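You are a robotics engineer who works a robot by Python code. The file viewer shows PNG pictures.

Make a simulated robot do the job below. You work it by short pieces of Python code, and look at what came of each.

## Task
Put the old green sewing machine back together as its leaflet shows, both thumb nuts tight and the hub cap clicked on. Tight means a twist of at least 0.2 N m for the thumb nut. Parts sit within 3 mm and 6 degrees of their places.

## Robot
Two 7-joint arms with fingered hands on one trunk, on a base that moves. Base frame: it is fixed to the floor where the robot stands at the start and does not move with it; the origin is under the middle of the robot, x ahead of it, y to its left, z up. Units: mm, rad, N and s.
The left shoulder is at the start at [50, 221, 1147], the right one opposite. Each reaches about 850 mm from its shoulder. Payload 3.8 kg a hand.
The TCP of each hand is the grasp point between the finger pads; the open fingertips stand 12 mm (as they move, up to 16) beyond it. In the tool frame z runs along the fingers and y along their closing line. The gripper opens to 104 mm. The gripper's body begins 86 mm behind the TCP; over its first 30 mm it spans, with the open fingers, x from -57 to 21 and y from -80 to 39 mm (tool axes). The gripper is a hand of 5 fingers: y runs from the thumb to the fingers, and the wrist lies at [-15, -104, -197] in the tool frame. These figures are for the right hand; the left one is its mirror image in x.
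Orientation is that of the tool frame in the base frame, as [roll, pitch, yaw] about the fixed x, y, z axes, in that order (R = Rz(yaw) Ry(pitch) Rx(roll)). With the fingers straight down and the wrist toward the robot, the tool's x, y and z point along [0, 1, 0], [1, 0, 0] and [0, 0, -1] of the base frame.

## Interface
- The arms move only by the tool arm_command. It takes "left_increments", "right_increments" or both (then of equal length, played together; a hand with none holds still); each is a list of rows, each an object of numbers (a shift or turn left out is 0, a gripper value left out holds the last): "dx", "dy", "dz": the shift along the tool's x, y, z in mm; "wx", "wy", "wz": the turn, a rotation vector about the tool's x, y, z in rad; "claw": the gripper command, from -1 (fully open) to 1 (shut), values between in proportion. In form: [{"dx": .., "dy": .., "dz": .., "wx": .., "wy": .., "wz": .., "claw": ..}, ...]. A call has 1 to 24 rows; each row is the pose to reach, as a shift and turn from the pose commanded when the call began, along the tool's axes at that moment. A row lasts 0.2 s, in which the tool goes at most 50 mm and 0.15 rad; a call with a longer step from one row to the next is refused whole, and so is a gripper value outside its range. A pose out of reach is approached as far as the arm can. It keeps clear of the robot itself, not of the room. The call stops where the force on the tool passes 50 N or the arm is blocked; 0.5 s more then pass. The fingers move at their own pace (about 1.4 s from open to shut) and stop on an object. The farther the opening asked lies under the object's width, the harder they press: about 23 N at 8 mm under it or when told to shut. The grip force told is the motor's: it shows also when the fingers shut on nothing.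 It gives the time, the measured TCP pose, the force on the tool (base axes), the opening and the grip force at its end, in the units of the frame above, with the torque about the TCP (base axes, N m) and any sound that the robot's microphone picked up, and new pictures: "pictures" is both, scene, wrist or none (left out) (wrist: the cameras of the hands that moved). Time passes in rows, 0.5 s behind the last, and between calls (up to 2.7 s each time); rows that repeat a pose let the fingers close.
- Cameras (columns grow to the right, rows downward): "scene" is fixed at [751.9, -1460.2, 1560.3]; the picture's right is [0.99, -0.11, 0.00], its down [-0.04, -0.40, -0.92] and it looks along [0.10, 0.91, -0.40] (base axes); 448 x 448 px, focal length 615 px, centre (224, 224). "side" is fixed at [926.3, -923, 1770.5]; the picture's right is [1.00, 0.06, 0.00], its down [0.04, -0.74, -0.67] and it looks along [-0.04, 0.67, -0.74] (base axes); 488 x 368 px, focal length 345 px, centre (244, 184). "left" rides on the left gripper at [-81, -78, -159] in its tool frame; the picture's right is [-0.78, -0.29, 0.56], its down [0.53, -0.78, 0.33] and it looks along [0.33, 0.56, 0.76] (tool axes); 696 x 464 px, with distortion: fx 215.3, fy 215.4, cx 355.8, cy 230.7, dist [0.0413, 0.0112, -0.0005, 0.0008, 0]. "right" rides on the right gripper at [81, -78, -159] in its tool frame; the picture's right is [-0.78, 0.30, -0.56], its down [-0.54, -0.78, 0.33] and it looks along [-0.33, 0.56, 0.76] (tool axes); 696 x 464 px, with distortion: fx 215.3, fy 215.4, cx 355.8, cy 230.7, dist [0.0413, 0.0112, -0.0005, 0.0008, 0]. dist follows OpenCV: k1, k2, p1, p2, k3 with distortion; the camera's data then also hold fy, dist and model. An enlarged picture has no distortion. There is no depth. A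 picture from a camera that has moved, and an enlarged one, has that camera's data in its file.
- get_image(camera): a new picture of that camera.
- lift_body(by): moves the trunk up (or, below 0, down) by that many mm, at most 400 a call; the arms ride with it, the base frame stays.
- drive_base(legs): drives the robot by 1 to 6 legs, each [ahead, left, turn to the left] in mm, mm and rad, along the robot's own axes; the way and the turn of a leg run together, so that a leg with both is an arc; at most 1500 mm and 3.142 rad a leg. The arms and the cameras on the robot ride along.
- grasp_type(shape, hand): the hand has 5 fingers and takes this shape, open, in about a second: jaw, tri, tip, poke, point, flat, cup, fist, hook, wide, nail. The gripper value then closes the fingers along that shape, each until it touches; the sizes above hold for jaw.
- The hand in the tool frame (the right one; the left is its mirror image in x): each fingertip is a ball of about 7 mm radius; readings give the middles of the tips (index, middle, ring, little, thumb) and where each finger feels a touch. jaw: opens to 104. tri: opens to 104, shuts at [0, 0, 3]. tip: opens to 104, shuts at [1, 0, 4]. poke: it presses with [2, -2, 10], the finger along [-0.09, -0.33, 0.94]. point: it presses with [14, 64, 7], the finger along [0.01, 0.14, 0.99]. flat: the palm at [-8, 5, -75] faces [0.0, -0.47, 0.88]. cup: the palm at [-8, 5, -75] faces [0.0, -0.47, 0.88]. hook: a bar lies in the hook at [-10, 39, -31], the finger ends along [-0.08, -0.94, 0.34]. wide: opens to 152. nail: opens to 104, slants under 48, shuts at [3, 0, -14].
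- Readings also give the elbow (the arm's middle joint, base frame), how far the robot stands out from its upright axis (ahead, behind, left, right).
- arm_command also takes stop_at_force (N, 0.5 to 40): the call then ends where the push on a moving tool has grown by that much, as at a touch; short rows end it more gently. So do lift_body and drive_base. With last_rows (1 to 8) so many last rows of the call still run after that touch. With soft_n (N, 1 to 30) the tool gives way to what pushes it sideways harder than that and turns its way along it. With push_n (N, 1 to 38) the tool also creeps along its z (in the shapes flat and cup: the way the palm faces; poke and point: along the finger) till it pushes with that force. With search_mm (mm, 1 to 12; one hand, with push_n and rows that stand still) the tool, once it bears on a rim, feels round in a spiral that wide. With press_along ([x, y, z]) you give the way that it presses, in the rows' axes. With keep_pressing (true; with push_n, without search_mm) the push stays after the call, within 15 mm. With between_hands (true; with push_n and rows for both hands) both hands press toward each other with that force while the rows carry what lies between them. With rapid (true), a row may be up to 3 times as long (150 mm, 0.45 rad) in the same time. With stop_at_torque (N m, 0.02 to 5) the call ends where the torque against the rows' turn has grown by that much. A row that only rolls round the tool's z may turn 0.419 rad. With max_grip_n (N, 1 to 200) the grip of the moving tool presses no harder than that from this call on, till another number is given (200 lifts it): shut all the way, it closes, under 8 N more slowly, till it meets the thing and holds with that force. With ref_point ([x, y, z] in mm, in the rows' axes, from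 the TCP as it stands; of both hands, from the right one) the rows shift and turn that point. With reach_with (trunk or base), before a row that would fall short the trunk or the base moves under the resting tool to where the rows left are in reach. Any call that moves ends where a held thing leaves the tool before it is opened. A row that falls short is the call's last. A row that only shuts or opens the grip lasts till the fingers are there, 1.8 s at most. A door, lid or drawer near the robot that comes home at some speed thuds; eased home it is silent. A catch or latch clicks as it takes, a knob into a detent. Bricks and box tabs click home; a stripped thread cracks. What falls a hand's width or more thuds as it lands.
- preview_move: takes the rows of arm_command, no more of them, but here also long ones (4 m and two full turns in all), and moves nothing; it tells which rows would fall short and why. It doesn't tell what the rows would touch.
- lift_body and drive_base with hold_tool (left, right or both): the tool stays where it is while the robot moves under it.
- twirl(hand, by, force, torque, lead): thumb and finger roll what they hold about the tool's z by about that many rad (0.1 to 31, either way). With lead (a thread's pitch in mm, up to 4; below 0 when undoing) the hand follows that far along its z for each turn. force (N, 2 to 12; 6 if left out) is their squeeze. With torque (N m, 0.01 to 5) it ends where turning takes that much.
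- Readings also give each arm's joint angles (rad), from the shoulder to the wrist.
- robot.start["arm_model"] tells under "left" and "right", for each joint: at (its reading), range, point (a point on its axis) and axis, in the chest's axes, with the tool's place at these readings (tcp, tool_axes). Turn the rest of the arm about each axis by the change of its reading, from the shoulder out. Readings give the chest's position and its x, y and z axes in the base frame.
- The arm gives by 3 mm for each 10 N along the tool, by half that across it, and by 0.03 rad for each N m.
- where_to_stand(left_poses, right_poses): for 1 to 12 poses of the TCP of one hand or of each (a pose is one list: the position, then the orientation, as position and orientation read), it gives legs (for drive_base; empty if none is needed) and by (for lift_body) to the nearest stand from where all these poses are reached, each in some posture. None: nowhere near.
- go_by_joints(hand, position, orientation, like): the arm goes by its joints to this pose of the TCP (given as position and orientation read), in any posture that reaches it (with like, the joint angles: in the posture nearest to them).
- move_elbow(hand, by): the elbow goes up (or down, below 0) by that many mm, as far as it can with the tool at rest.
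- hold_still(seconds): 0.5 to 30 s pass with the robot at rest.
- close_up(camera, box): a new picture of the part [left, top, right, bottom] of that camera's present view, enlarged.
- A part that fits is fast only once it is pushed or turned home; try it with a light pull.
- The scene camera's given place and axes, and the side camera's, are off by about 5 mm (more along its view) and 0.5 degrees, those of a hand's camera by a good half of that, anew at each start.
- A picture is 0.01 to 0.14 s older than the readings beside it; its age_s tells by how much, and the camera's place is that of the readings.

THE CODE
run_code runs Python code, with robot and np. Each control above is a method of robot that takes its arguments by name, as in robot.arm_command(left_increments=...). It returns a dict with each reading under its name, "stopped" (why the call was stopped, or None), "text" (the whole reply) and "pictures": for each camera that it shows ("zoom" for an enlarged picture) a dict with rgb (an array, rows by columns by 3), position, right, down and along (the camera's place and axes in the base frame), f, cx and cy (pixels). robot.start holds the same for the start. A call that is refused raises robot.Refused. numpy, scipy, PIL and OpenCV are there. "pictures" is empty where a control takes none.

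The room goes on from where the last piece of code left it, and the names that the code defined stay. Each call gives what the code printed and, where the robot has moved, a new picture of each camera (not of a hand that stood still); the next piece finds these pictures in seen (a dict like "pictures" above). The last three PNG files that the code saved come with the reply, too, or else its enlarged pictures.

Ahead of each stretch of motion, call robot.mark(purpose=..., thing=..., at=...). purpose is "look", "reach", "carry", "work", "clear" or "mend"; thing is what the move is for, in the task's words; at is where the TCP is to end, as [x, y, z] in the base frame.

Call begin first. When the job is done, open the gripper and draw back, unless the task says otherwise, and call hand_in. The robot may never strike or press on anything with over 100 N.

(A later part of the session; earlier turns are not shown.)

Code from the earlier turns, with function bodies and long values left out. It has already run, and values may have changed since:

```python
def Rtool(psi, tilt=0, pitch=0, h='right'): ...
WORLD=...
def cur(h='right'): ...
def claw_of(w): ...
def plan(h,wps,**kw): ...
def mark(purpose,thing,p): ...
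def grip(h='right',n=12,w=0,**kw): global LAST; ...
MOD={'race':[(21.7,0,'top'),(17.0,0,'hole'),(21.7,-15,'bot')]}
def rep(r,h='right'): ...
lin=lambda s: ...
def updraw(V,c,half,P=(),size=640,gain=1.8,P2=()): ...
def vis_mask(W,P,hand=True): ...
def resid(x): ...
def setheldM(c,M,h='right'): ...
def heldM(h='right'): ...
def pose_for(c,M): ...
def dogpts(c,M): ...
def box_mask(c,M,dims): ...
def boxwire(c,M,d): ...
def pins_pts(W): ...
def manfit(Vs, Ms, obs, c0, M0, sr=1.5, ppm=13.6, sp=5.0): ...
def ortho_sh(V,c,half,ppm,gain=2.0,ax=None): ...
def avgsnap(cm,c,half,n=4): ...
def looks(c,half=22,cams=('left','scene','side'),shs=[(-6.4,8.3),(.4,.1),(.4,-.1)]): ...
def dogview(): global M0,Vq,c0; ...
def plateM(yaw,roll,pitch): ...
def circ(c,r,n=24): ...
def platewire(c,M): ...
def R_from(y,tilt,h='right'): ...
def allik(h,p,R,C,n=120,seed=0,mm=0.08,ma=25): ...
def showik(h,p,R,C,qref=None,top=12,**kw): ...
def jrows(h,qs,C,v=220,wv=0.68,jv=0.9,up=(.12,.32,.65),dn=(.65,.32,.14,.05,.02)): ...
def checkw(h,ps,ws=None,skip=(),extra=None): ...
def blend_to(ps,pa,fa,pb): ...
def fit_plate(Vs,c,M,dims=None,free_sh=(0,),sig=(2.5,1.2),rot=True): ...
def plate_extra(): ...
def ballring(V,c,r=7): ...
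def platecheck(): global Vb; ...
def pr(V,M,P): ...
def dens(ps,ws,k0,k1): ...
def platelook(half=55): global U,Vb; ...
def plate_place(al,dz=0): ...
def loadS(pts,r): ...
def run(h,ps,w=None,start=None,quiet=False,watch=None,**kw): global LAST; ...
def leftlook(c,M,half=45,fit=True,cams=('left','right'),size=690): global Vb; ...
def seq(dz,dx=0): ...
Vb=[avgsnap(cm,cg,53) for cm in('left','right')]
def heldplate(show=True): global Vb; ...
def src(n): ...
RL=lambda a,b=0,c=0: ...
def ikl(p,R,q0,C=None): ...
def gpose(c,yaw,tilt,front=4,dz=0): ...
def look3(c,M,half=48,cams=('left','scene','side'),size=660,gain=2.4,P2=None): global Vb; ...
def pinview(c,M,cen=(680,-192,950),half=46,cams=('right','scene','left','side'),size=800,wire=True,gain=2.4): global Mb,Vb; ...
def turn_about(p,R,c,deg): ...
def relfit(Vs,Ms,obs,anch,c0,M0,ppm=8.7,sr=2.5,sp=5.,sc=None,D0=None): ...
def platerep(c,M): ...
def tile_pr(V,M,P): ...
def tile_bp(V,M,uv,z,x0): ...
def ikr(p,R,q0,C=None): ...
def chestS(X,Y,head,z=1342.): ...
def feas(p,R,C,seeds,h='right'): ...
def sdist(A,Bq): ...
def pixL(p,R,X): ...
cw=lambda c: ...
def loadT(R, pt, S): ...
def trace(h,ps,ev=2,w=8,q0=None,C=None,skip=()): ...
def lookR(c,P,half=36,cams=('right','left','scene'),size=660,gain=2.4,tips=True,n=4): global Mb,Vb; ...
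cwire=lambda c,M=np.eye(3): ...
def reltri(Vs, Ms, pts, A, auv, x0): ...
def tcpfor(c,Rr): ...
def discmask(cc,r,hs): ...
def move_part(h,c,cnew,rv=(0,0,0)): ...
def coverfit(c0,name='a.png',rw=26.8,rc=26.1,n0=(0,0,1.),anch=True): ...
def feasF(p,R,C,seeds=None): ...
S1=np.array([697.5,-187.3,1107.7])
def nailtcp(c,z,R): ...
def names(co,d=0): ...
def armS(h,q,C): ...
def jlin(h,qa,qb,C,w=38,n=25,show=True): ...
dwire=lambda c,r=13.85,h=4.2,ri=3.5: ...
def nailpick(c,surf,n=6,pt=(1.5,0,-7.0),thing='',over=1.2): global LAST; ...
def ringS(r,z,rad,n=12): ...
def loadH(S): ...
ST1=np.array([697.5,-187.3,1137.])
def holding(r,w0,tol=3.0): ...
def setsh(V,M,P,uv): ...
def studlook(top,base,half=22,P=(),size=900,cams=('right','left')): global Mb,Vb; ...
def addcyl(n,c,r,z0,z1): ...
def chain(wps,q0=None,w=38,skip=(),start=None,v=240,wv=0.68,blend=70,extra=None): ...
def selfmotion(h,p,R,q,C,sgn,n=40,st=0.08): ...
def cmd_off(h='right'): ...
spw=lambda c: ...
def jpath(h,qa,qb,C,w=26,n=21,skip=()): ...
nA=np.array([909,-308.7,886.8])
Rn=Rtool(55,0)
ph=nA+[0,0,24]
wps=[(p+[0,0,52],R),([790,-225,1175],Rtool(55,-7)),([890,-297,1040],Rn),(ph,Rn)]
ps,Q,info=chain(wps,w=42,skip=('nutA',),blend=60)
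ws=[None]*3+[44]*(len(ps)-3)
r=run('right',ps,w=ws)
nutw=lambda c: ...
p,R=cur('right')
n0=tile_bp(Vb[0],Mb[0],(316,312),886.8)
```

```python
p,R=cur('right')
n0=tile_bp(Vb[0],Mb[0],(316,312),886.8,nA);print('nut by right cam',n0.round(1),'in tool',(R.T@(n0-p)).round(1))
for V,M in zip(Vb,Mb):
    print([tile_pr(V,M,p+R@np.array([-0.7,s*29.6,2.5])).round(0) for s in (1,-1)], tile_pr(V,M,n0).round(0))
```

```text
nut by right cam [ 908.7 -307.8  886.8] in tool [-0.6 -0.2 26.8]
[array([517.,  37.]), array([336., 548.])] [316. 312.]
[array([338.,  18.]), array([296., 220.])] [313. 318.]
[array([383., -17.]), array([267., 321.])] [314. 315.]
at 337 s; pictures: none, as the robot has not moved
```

```python
p,R=cur('right')
pe=np.array([p[0]+0.1,p[1]-0.2,885.6])
r=run('right',plan('right',[(pe,R)],v=60),w=36,stop_at_force=4)
if not r['stopped']:
    r=grip('right',8)
lookR(n0,nutw(n0),half=30,cams=('right','scene','side'),size=640)
```

```text
t=338.7 stop=None right p=[ 910.2  -308.63  884.18] ang=(54.78, 0.08, -0.0) F=[ 0.7 -0.4  0.4] M=[0.04 0.01 0.01] open=36.1 grip=0.1 elbow=[ 673. -630. 1229.] q=[1.138, 0.618, -1.651, 1.1, 1.368, -0.469, 0.03]
   tips [0.1, 24.9, 4.1] [0.1, -24.9, 2.5] {'right_touch': [[3.7, 28.3, 11.6], None, None, None, None], "right joints allow a turn about the tool's z of": [0.0, 0.0]}
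   lag [-0.4 -1.4  0.7]
t=340.2 stop=None right p=[ 910.25 -308.53  884.01] ang=(54.78, 0.09, -0.07) F=[ 0.2 -1.1  0.6] M=[ 0.    0.08 -0.01] open=21.9 grip=8.2 elbow=[ 672. -627. 1231.] q=[1.138, 0.618, -1.651, 1.1, 1.368, -0.471, 0.03]
   tips [0.2, 15.5, 3.8] [0.3, -20.6, 3.3] {'right_mean force': [0.12, 0.23, 0.46], 'right_touch': [[-0.1, 11.0, 3.8], None, None, None, [-0.1, -12.9, 2.7]], "right joints allow a turn about the tool's z of": [0.0, 0.0]}
   lag [ 0.1 -1.3  1. ]
at 340 s; pictures: scene, right, side, a.png
```

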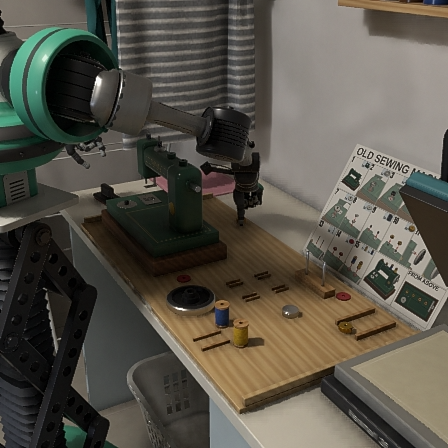

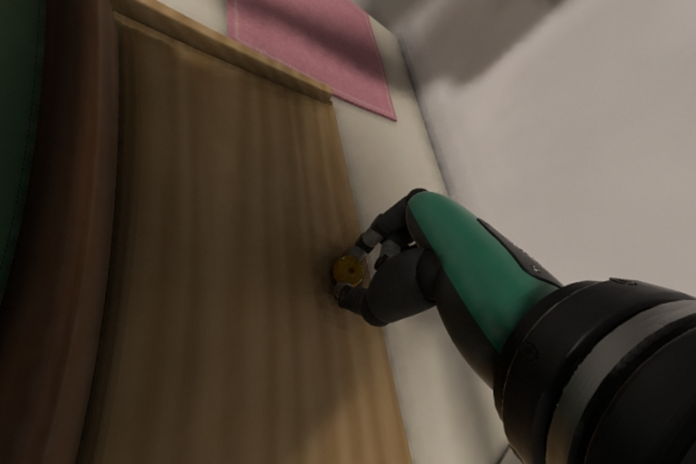

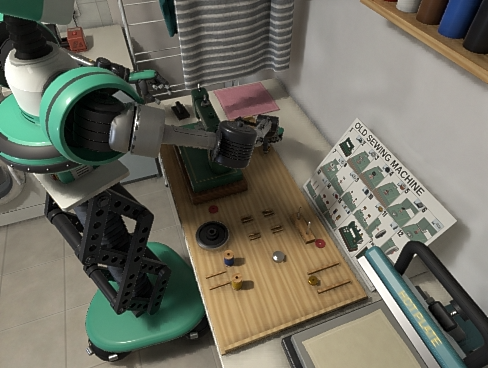

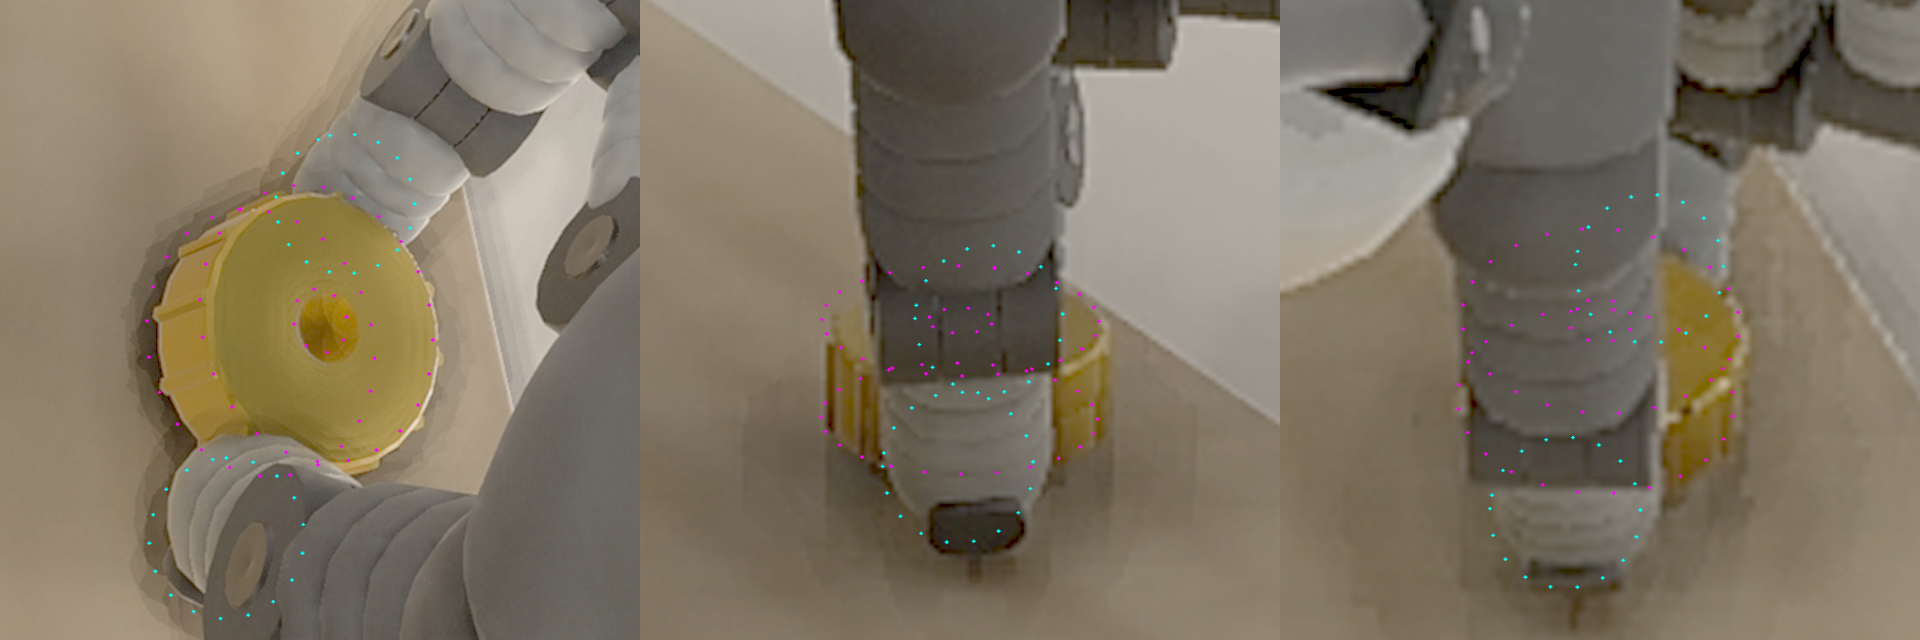

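```python
p,R=cur('right')
n1=tile_bp(Vb[0],Mb[0],(328,327),886.8,nA);ct=R.T@(n1-p);print('nut top in tool',ct.round(2))
HELD=dict(c=ct,n=np.array([0,0,-1.]),M=np.eye(3))
Rs=Rtool(50,0)
pe=tcpfor(ST1+[0,0,10+14],Rs)
wps=[(p+[0,0,110],R),([850,-270,1130],R),([770,-222,1185],Rtool(52,0)),(pe+[0,0,18],Rs),(pe,Rs)]
ps,Q,info=chain(wps,w=22,skip=('nutA',),blend=60,v=200);print(info)
hc=checkw('right',ps,None,skip=('nutA',),extra=np.array([[ct[0],ct[1],4,14.]]))
if info['err']<1 and min(c[1] for c in hc[2:])>5:
    mark('carry','thumb nut',pe)
    r=run('right',ps);WORLD.pop('nutA',None)
    studlook(ST1+[0,0,8],S1,half=26,cams=('right','left','scene'),size=750)
```

```text
nut top in tool [ 0.7  -0.47 -2.79]
{'n': 18, 'err': 0.1, 'm': 0.56, 'dq': 0.12, 'q6min': 0.48, 'arm': (64, 'pillar'), 'hand': ('tips/stud1', 15.1), 'end': [1.63, 0.57, -1.58, 1.96, 1.07, -1.21, 1.05]}
18 rows; hand [-1, 12, 40, 58, 74, 92, 101, 116, 106, 94, 78, 63, 40, 21, 12, 6, 3, 3] ('load/board', -1.7) arm (64, 'pillar') ikerr 0.1 margin 0.56 end [ 1.63  0.56 -1.58  1.95  1.07 -1.21  1.06]
  steps 36 0.016 every row is in reach
at 340 s; pictures: scene, side
```

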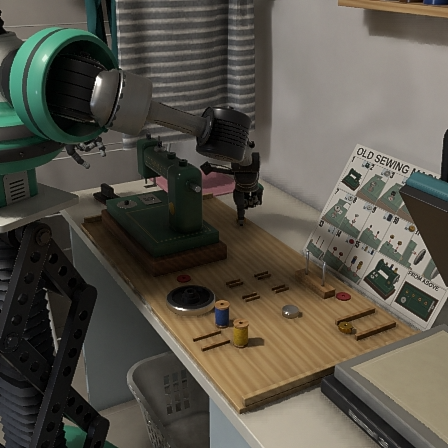

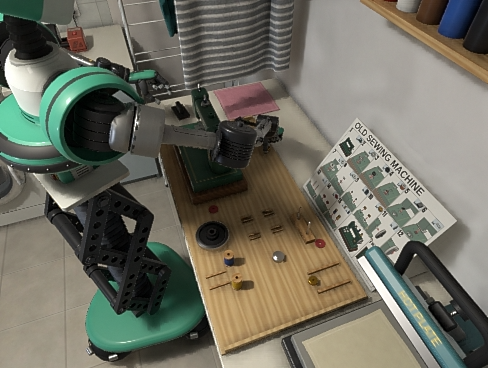

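```python
mark('carry','thumb nut',pe)
r=run('right',ps);WORLD.pop('nutA',None)
studlook(ST1+[0,0,8],S1,half=26,cams=('right','left','scene'),size=750)
```

```text
t=344.2 stop=None right p=[ 696.86 -188.34 1157.09] ang=(50.37, 0.1, -0.01) F=[-0.1 -0.1 -1.5] M=[-0.   -0.01  0.02] open=21.9 grip=7.6 elbow=[ 696. -602. 1357.] q=[1.641, 0.572, -1.59, 1.967, 1.075, -1.204, 1.052]
   tips [0.2, 15.5, 3.8] [0.9, -19.0, 2.6] {'right_touch': [[-0.1, 11.2, 3.9], None, None, None, [0.6, -13.9, 2.7]], "right joints allow a turn about the tool's z of": [2.443, -3.316]}
   lag [ 0.4 -2.2  1.7]
at 344 s; pictures: scene, right, side, a.png
```

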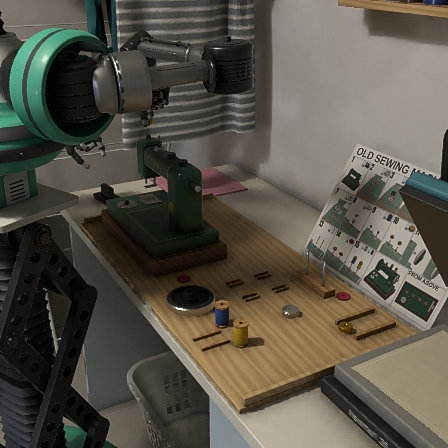

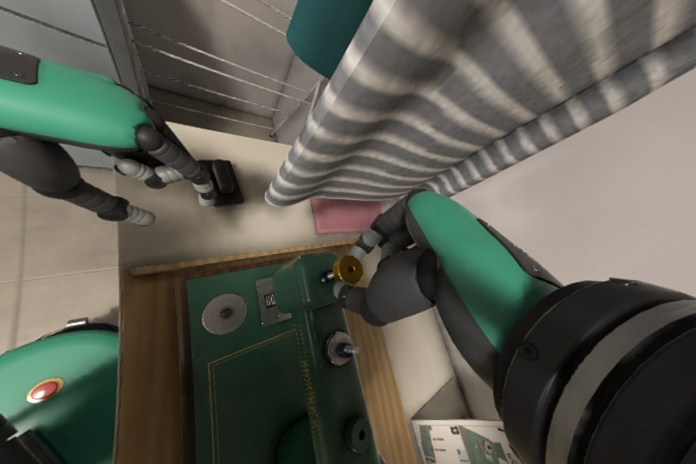

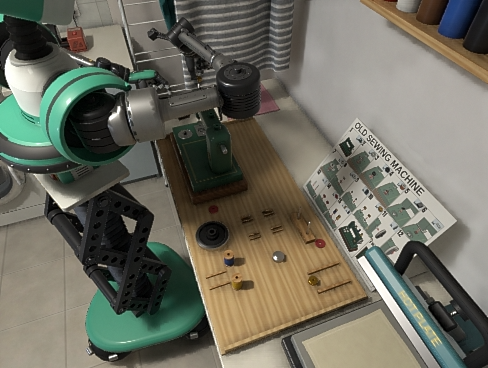

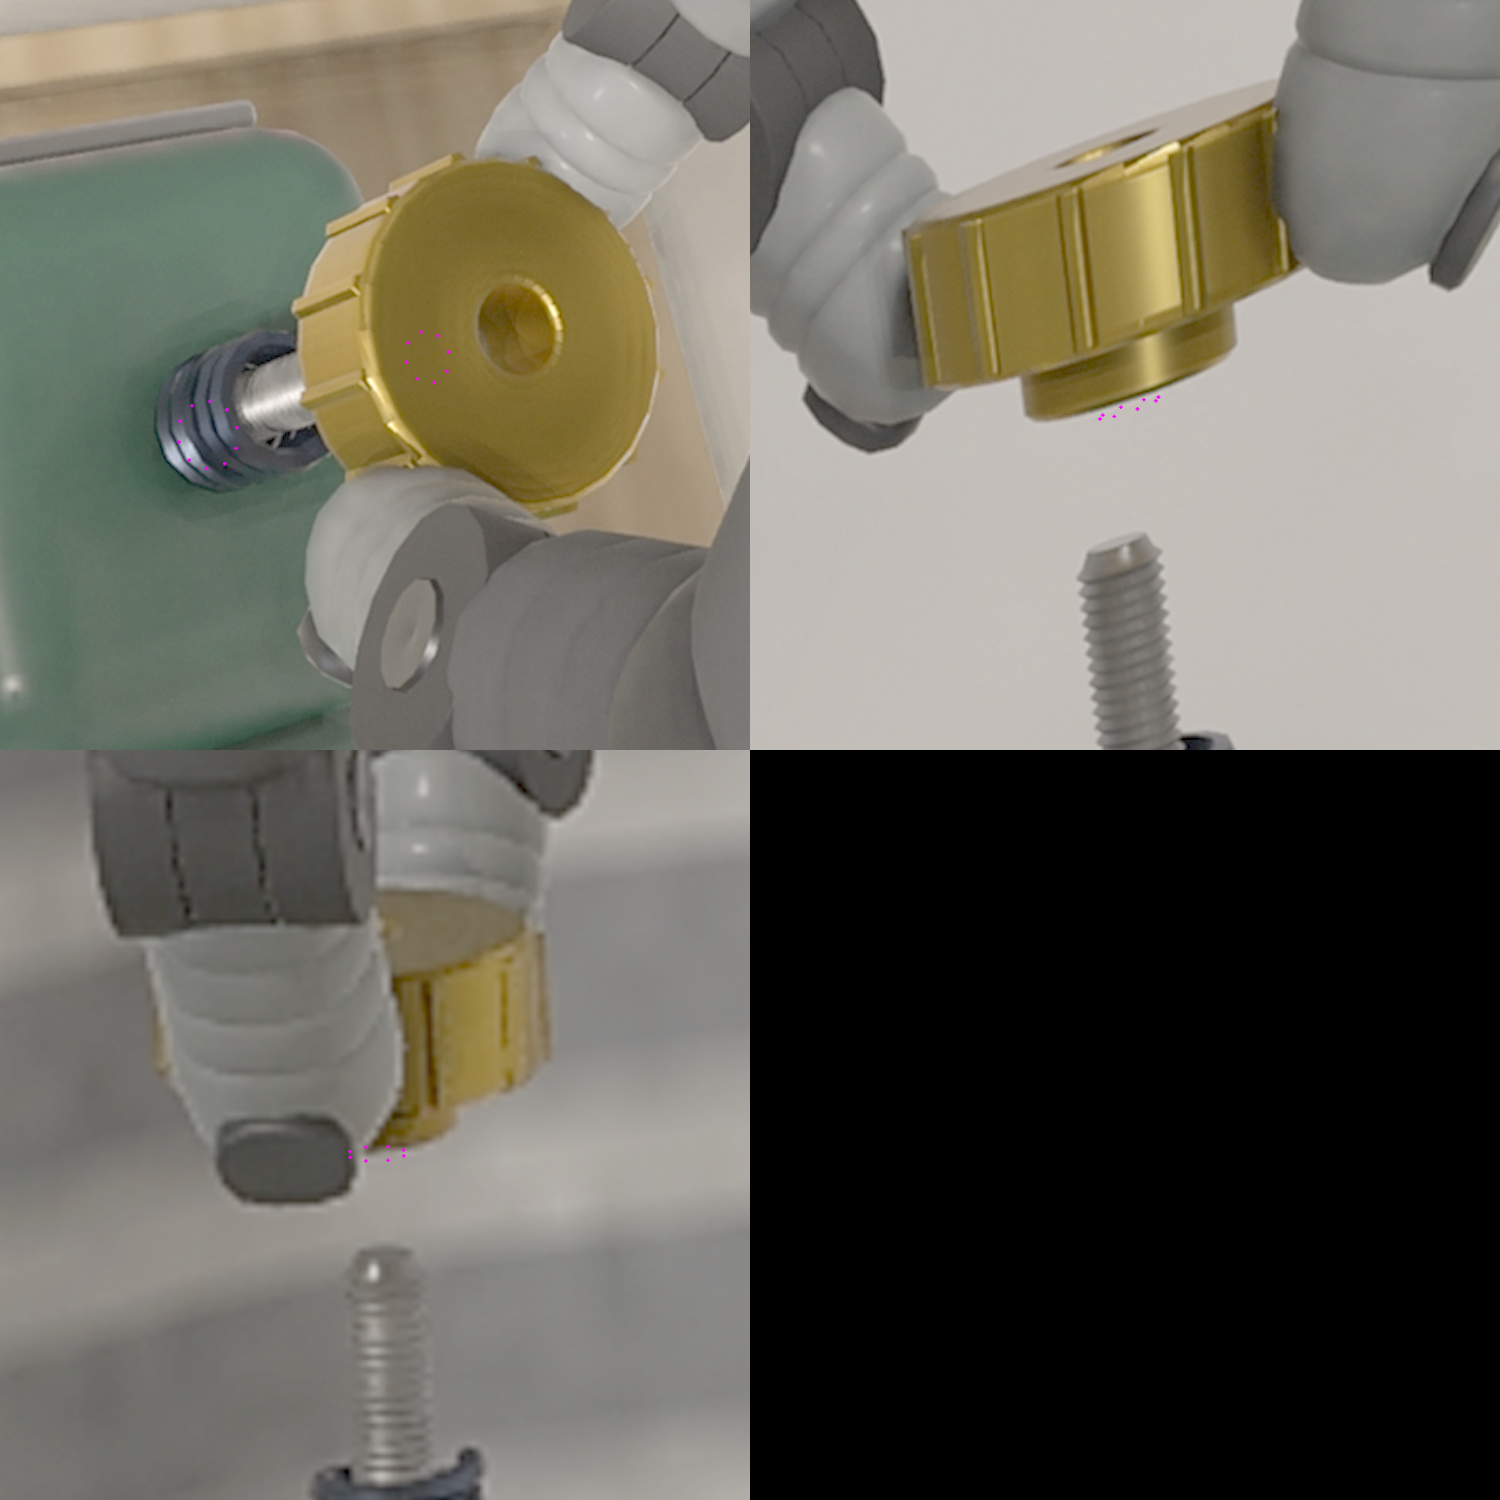

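```python
a0=tile_pr(Vb[0],Mb[0],ST1)
auv=[a0,(367,543),(384,503)]
cb,res=reltri(Vb,Mb,[None,(381,380),(355,368)],ST1,auv,ST1+[0,0,12]);print('bottom',(cb-ST1).round(1),res)
ct2,res=reltri(Vb,Mb,[(521,326),(357,148),None],ST1,auv,ST1+[0,0,24]);print('top R+L',(ct2-ST1).round(1),res)
ct3,res=reltri(Vb,Mb,[None,(357,148),(347,183)],ST1,auv,ST1+[0,0,24]);print('top L+S',(ct3-ST1).round(1),res)
p,R=cur('right');print(p-ST1,(p+R@HELD['c'])-ST1)
for V,M in zip(Vb,Mb): print(tile_pr(V,M,ST1+[0,0,10])-tile_pr(V,M,ST1),tile_pr(V,M,ST1+[1,0,0])-tile_pr(V,M,ST1),tile_pr(V,M,ST1+[0,1,0])-tile_pr(V,M,ST1))
```

```text
bottom [-2.2 -1.4 10. ] [-2. -3. -0.  3.]
top R+L [-2.  -1.  23.6] [-1. 10. -9. -1.]
top L+S [-2.2 -1.6 23.3] [ 0.  0. -0. -0.]
[-0.63733314 -1.03750794 20.08965702] [-1.47546839 -0.94858756 22.87783184]
[ 65.65309849 -23.25096758] [10.34175335 -2.5217246 ] [ -3.09151945 -12.27506267]
[ -17.84864139 -159.41628441] [-4.11540546 -0.89268985] [-14.33253398   5.2704315 ]
[  -6.93101522 -140.87641085] [13.33815522 -1.8358265 ] [-5.620708   -3.32899483]
at 344 s; pictures: none, as the robot has not moved
```

```python
p,R=cur('right')
pe=p+np.array([2.1,1.4,-8.0])
mark('carry','thumb nut',pe+[0,0,-4])
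r=run('right',plan('right',[(pe,R)],v=60))
studlook(ST1,S1,half=20,cams=('right','left','scene'),size=750)
```

```text
t=345.0 stop=None right p=[ 699.   -187.23 1150.8 ] ang=(50.39, 0.01, 0.08) F=[-0.8  0.5 -0.7] M=[ 0.    0.01 -0.01] open=21.9 grip=8.1 elbow=[ 695. -604. 1352.] q=[1.627, 0.567, -1.597, 1.955, 1.061, -1.194, 1.052]
   tips [0.2, 15.5, 3.8] [0.9, -19.0, 2.6] {'right_touch': [[0.0, 10.9, 4.0], None, None, None, [1.1, -14.5, 2.9]], "right joints allow a turn about the tool's z of": [2.443, -3.316]}
   lag [ 0.  -1.7  0. ]
at 345 s; pictures: scene, right, side, a.png
```

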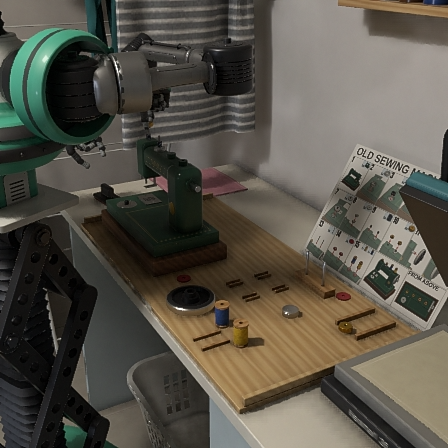

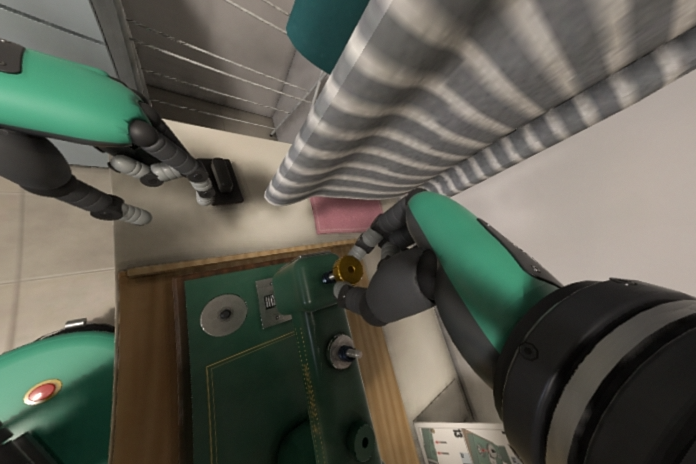

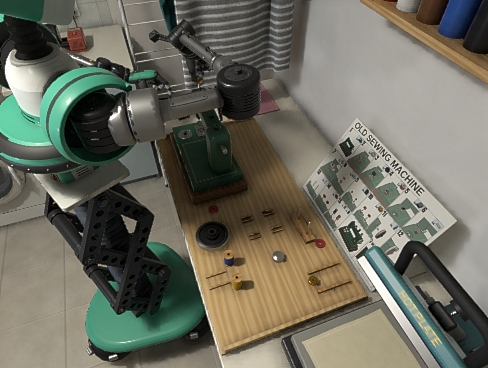

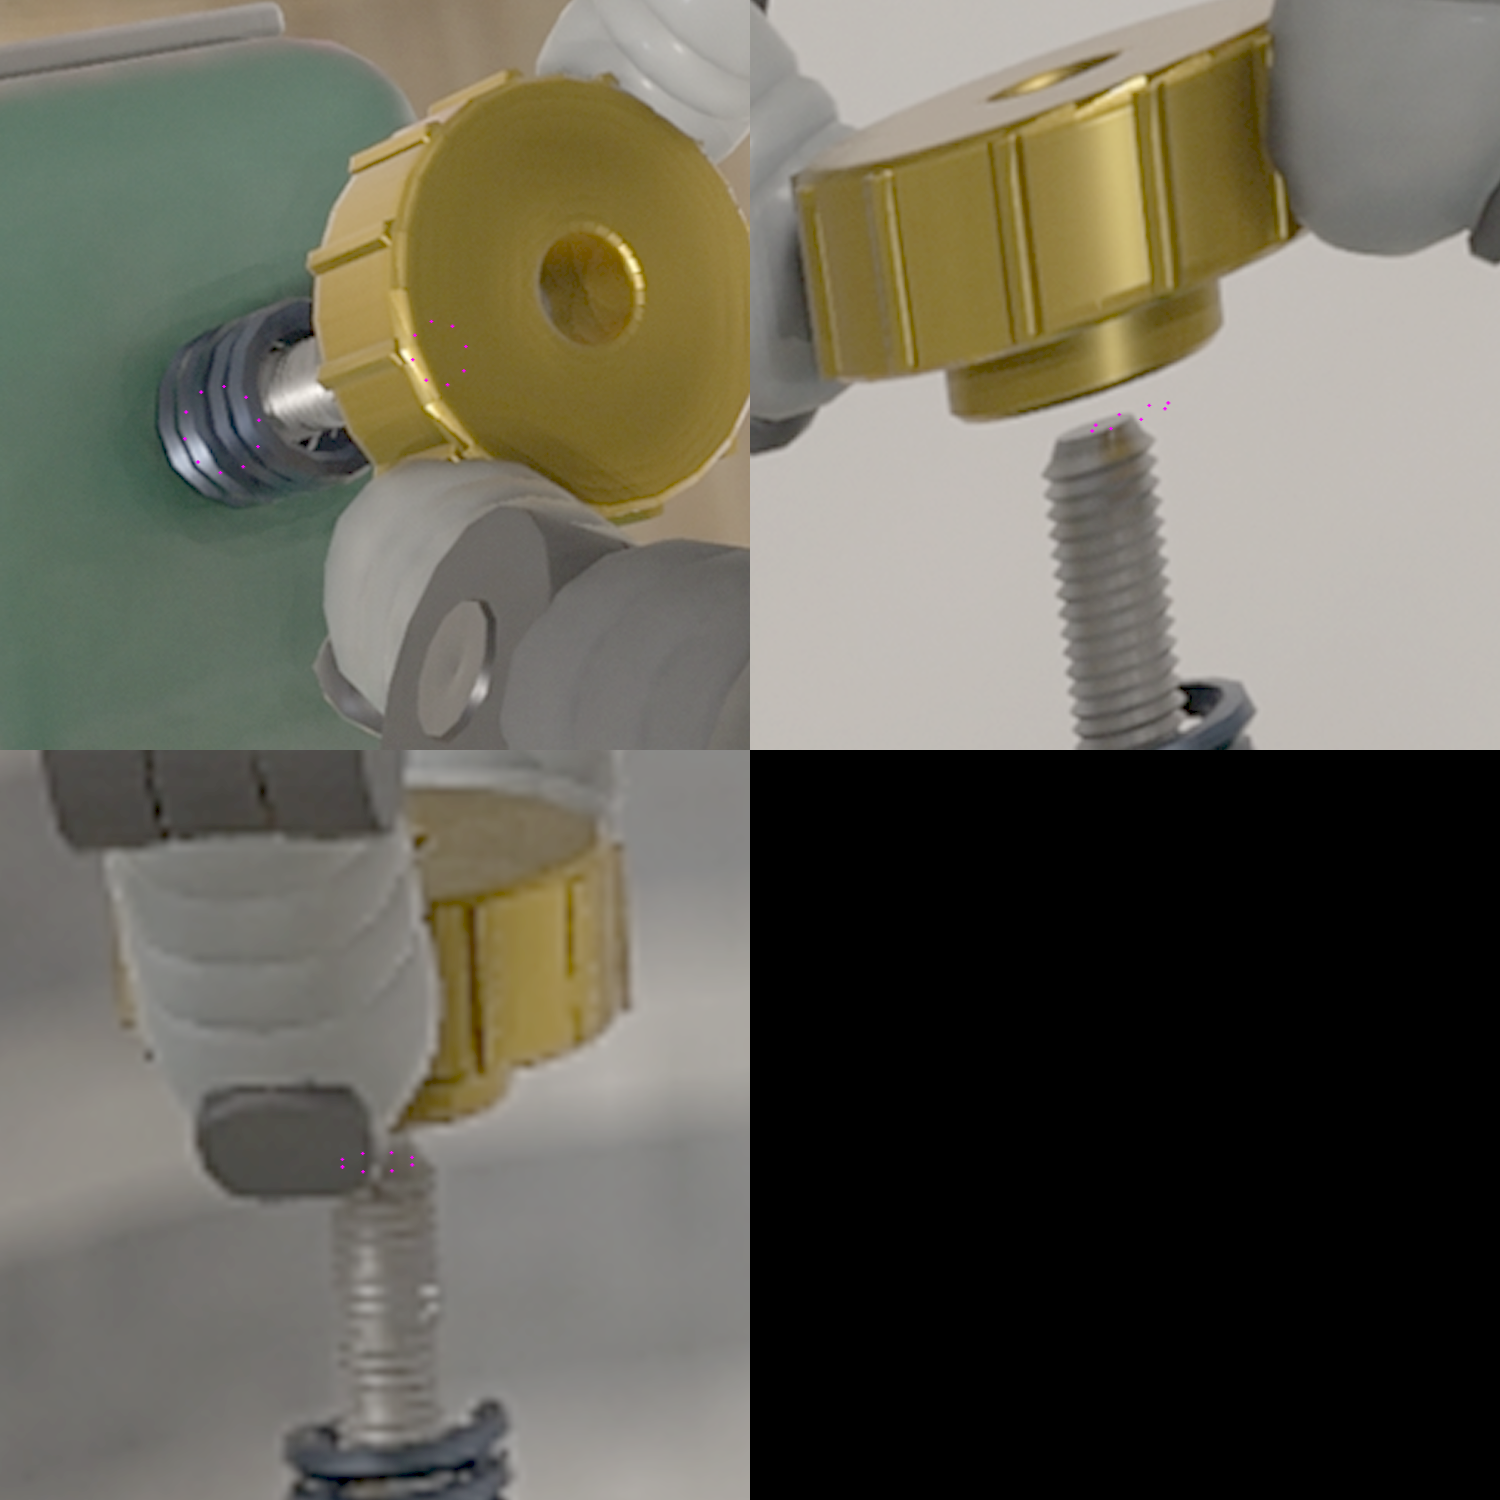

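```python
p,R=cur('right')
ps=[(p+[0,0,-d],R) for d in np.arange(1.5,18.1,1.5)]
r=run('right',ps,stop_at_force=2.5)
studlook(ST1,S1,half=20,cams=('right','left','scene'),size=600)
```

```text
t=347.8 stop=stopped in row 11 (right hand): the force on the tool changed by as much as was asked; the commanded pose now lies on the row's line, as far along as the tool got right p=[ 698.65 -186.19 1136.77] ang=(50.29, 0.03, 0.12) F=[-0.4  0.2  0.2] M=[-0.01  0.01  0.02] open=21.8 grip=7.9 elbow=[ 695. -602. 1347.] q=[1.604, 0.569, -1.609, 1.958, 1.028, -1.182, 1.063]
   tips [0.2, 15.5, 3.8] [0.9, -19.0, 2.6] {'right_touch': [[-0.4, 12.1, 4.2], None, None, None, [1.6, -13.2, 2.9]], "right joints allow a turn about the tool's z of": [2.443, -3.316], 'stopped in row 11 (right hand)': "the force on the tool changed by as much as was asked; the commanded pose now lies on the row's line, as far along as the tool got"}
   lag [ 0.4 -2.7  2.1]
at 348 s; pictures: scene, right, side, a.png
```

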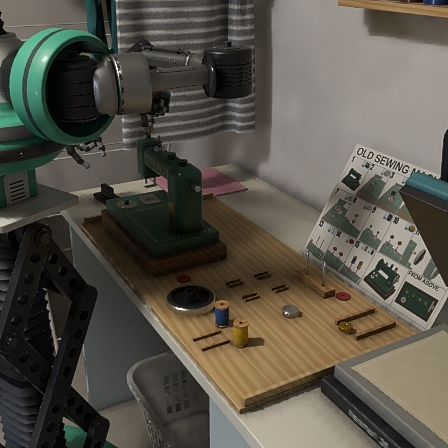

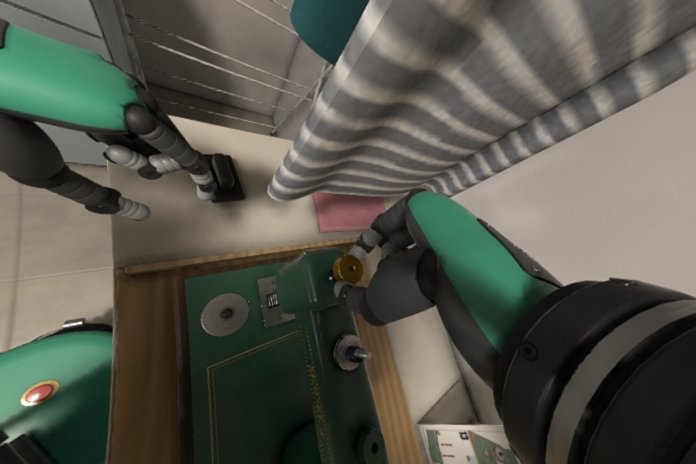

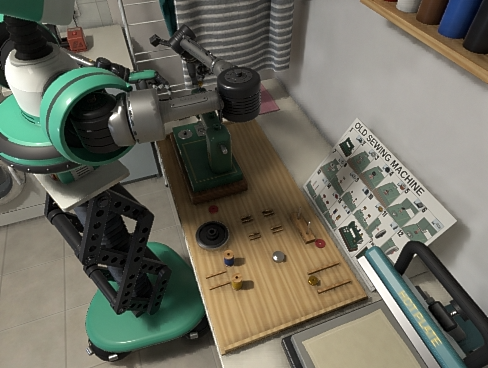

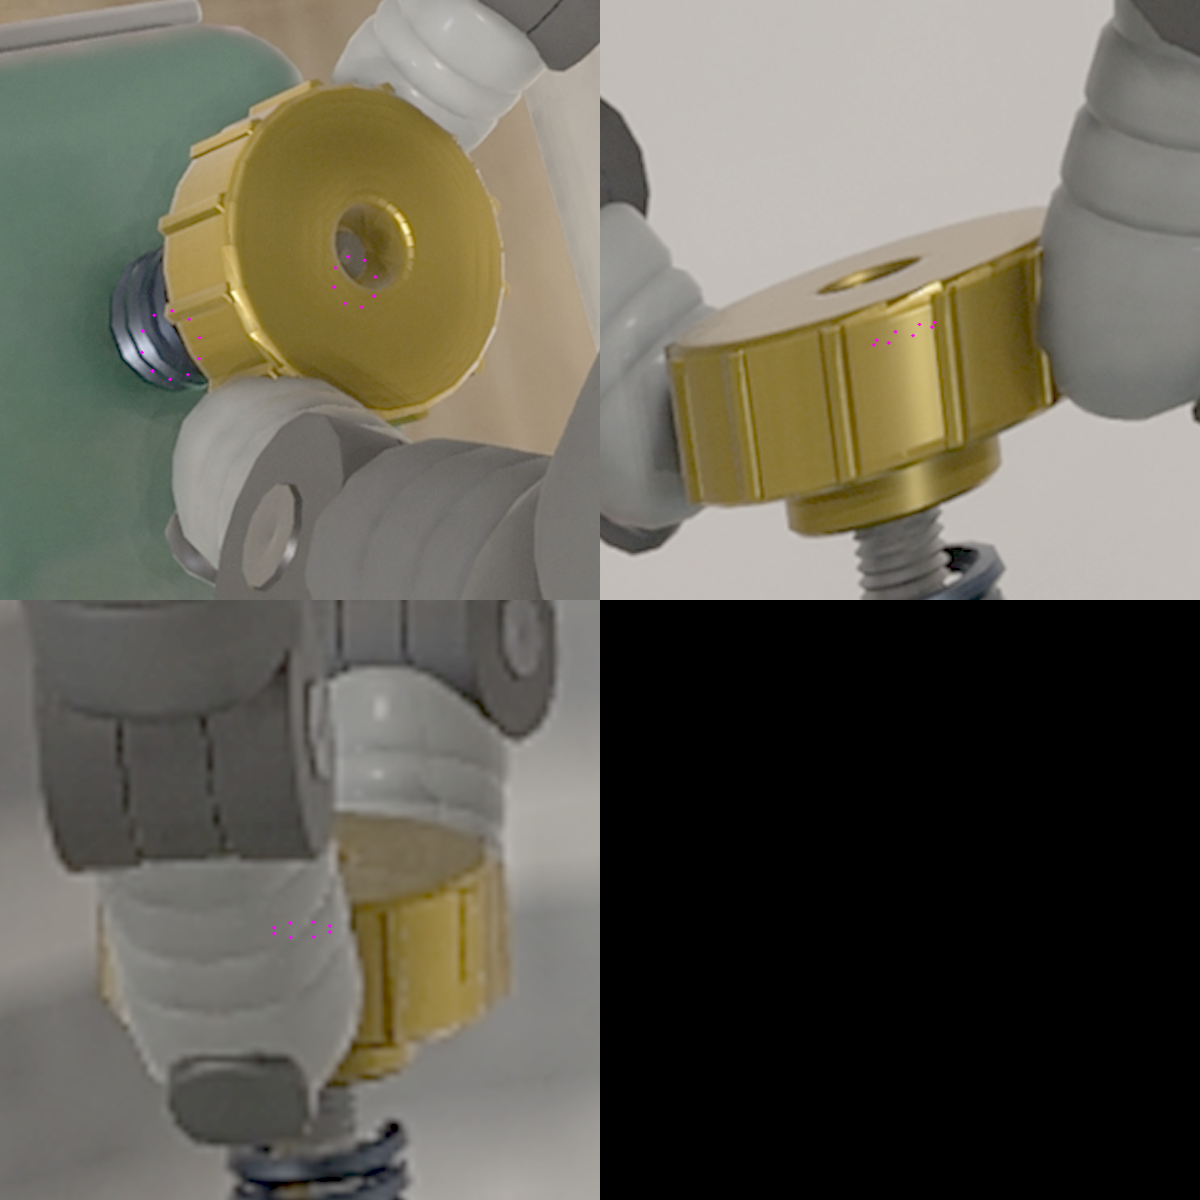

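```python
p,R=cur('right')
mark('work','thumb nut',p+[0,0,-4])
r=robot.twirl(hand='right',by=6.3,lead=1.0,torque=0.28,force=6);LAST=r
print(r['text'][:1500])
rep(r,'right')
studlook(ST1,S1,half=20,cams=('right','left','scene'),size=600)
```

```text
clock: 368.3
left_position: [564.3, 163.2, 1041.6]
left_orientation: [2.688, 0.353, 2.021]
left_wrist_force: [-1.1, 0.2, 0.8]
left_torque: [0.03, 0.0, 0.0]
left_opening: 39.2
left_finger_force: 0.1
left_shape: tip
left_fingertips: [[0.3, 27.3, 4.3], [9.4, -3.9, -47.1], [24.6, -6.3, -54.9], [35.9, -8.3, -62.1], [0.8, -28.2, 2.9]]
left_joint angles: [0.354, 1.503, -0.991, 2.307, -0.346, -0.297, 1.93]
left_elbow: [83.6, 126.3, 1304.0]
right_position: [716.5, 105.3, 1137.3]
right_orientation: [3.14, -0.002, 2.861]
right_wrist_force: [-0.1, 0.3, 0.2]
right_torque: [0.0, -0.01, -0.01]
right_opening: 29.2
right_finger_force: 0.1
right_shape: tip
right_fingertips: [[5.2, 21.0, 3.8], [-7.4, -3.1, -51.8], [-24.9, -4.3, -59.5], [-35.5, -7.8, -65.7], [-4.1, -21.5, 2.6]]
right_joint angles: [1.6, 0.572, -1.611, 1.962, 1.025, -1.18, 1.065]
right_elbow: [880.8, -279.0, 1345.7]
trunk travel left (down, up): [-410.0, 46.0]
robot x, y, heading: [433.8, -244.9, 0.844]
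stands out: [500.0, 353.0, 580.0, 411.0]
chest position: [415.6, -265.9, 1340.3]
chest axes: [[0.6651, 0.7467, -0.0067], [-0.7467, 0.6652, -0.0002], [0.0043, 0.0051, 1.0]]
fingers rolled: 6.37
strokes: 10
t=368.3 stop=None right p=[ 699.01 -188.52 1136.49] ang=(50.38, 0.06, -0.04) F=[0.  0.3 0.2] M=[-0.   -0.01 -0.01] open=29.2 grip=0.1 elbow=[ 697. -607. 1346.] q=[1.6, 0.572, -1.611, 1.962, 1.025, -1.18, 1.065]
   tips [5.2, 21.0, 3.8] [-4.1, -21.5, 2.6] {'fingers rolled': 6.37, 'strokes': 10}
   lag [ 0.3 -0.4  1. ]
at 368 s; pictures: scene, right, side, a.png
```

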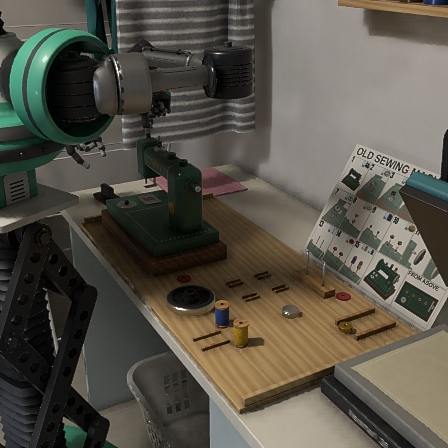

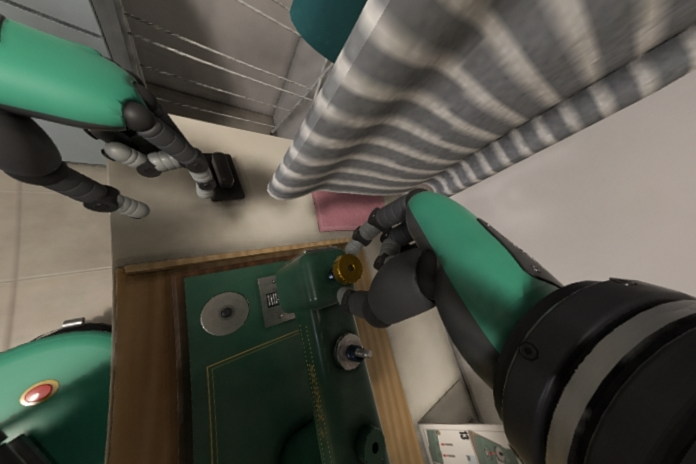

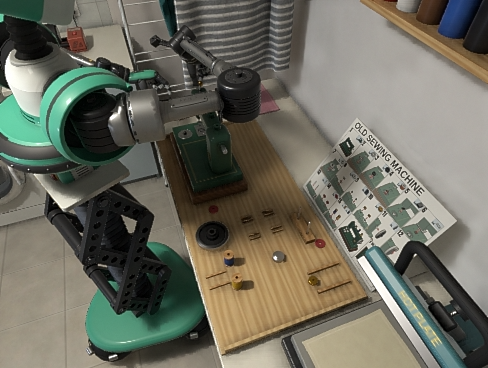

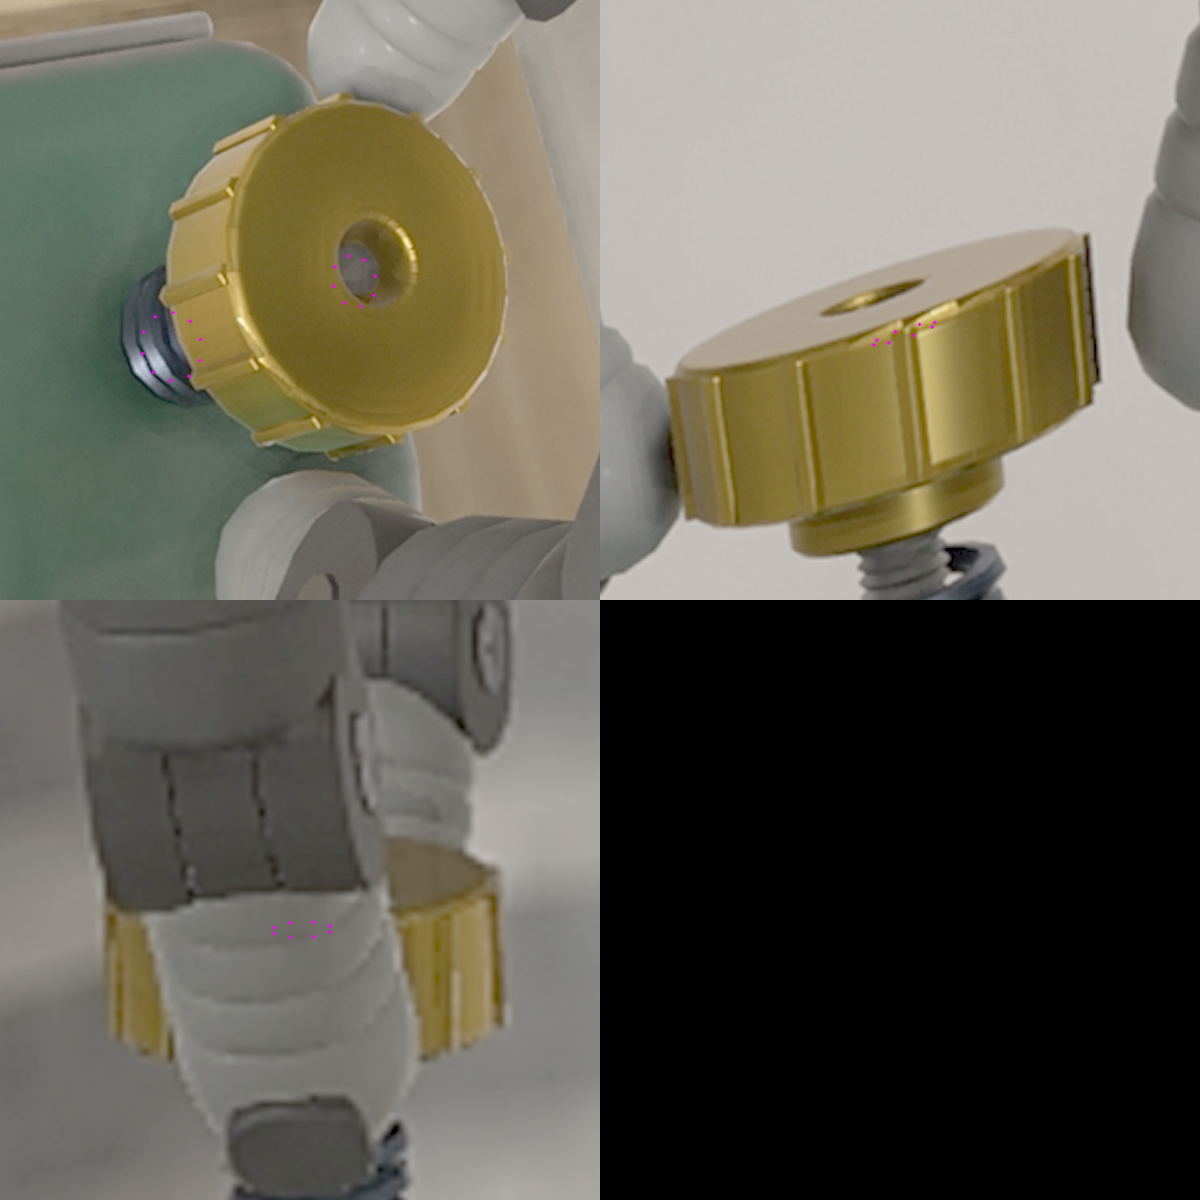

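```python
r=robot.twirl(hand='right',by=19,lead=1.0,torque=0.28,force=6);LAST=r
print(r['text'][r['text'].find('chest axes'):])
rep(r,'right')
studlook(ST1+[0,0,-8],S1,half=22,cams=('right','left','scene'),size=600)
```

```text
chest axes: [[0.6651, 0.7467, -0.0068], [-0.7467, 0.6651, -0.0002], [0.0044, 0.0052, 1.0]]
fingers rolled: 18.972
strokes: 30
t=430.1 stop=None right p=[ 697.9  -188.77 1133.85] ang=(50.37, 0.04, -0.06) F=[ 0.2 -0.6 -0.3] M=[-0.01 -0.01 -0.01] open=27.1 grip=0.1 elbow=[ 696. -606. 1344.] q=[1.595, 0.572, -1.614, 1.962, 1.018, -1.176, 1.066]
   tips [5.7, 20.4, 4.2] [-7.3, -21.5, 2.2] {'right_mean force': [0.7, -1.1, 0.13], 'fingers rolled': 18.972, 'strokes': 30}
   lag [1.  0.2 1.1]
at 430 s; pictures: scene, side, a.png
```

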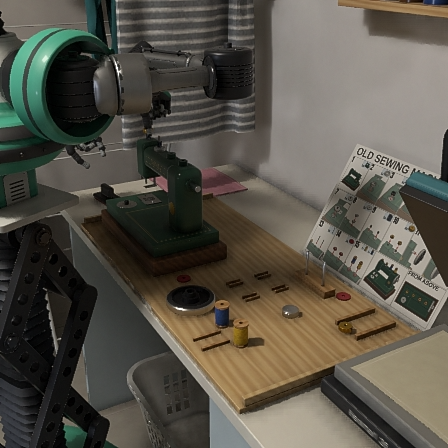

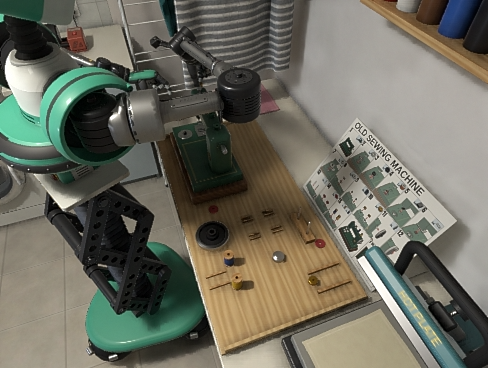

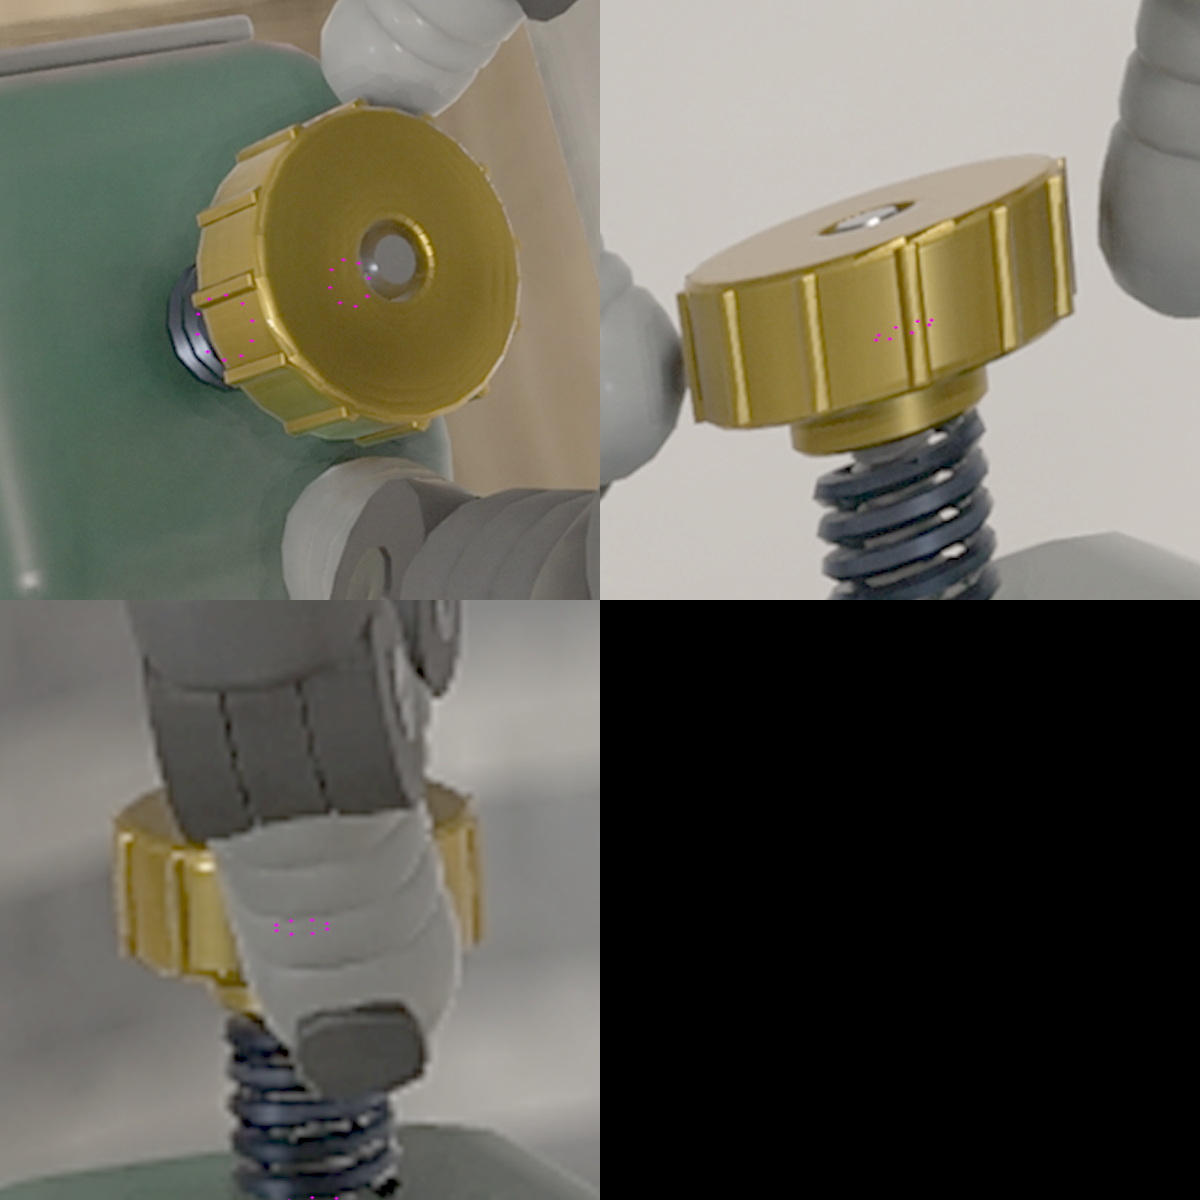

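```python
r=robot.twirl(hand='right',by=10,lead=1.0,torque=0.28,force=6);LAST=r
print(r['text'][r['text'].find('chest axes'):])
rep(r,'right')
studlook(ST1+[0,0,-8],S1,half=22,cams=('right','left','scene'),size=600)
```

```text
chest axes: [[0.6652, 0.7467, -0.0067], [-0.7467, 0.6652, -0.0002], [0.0043, 0.0052, 1.0]]
fingers rolled: 9.966
strokes: 18
t=468.5 stop=None right p=[ 699.   -187.52 1131.55] ang=(50.35, 0.09, 0.04) F=[-0.7  0.2  0.1] M=[ 0.03 -0.01  0.02] open=27.1 grip=0.1 elbow=[ 697. -605. 1343.] q=[1.592, 0.572, -1.616, 1.962, 1.012, -1.175, 1.068]
   tips [7.2, 20.6, 4.2] [-8.1, -19.7, 2.9] {'right_mean force': [0.63, -0.95, 0.18], 'fingers rolled': 9.966, 'strokes': 18}
   lag [ 0.1 -1.4  1.3]
at 469 s; pictures: scene, side, a.png
```

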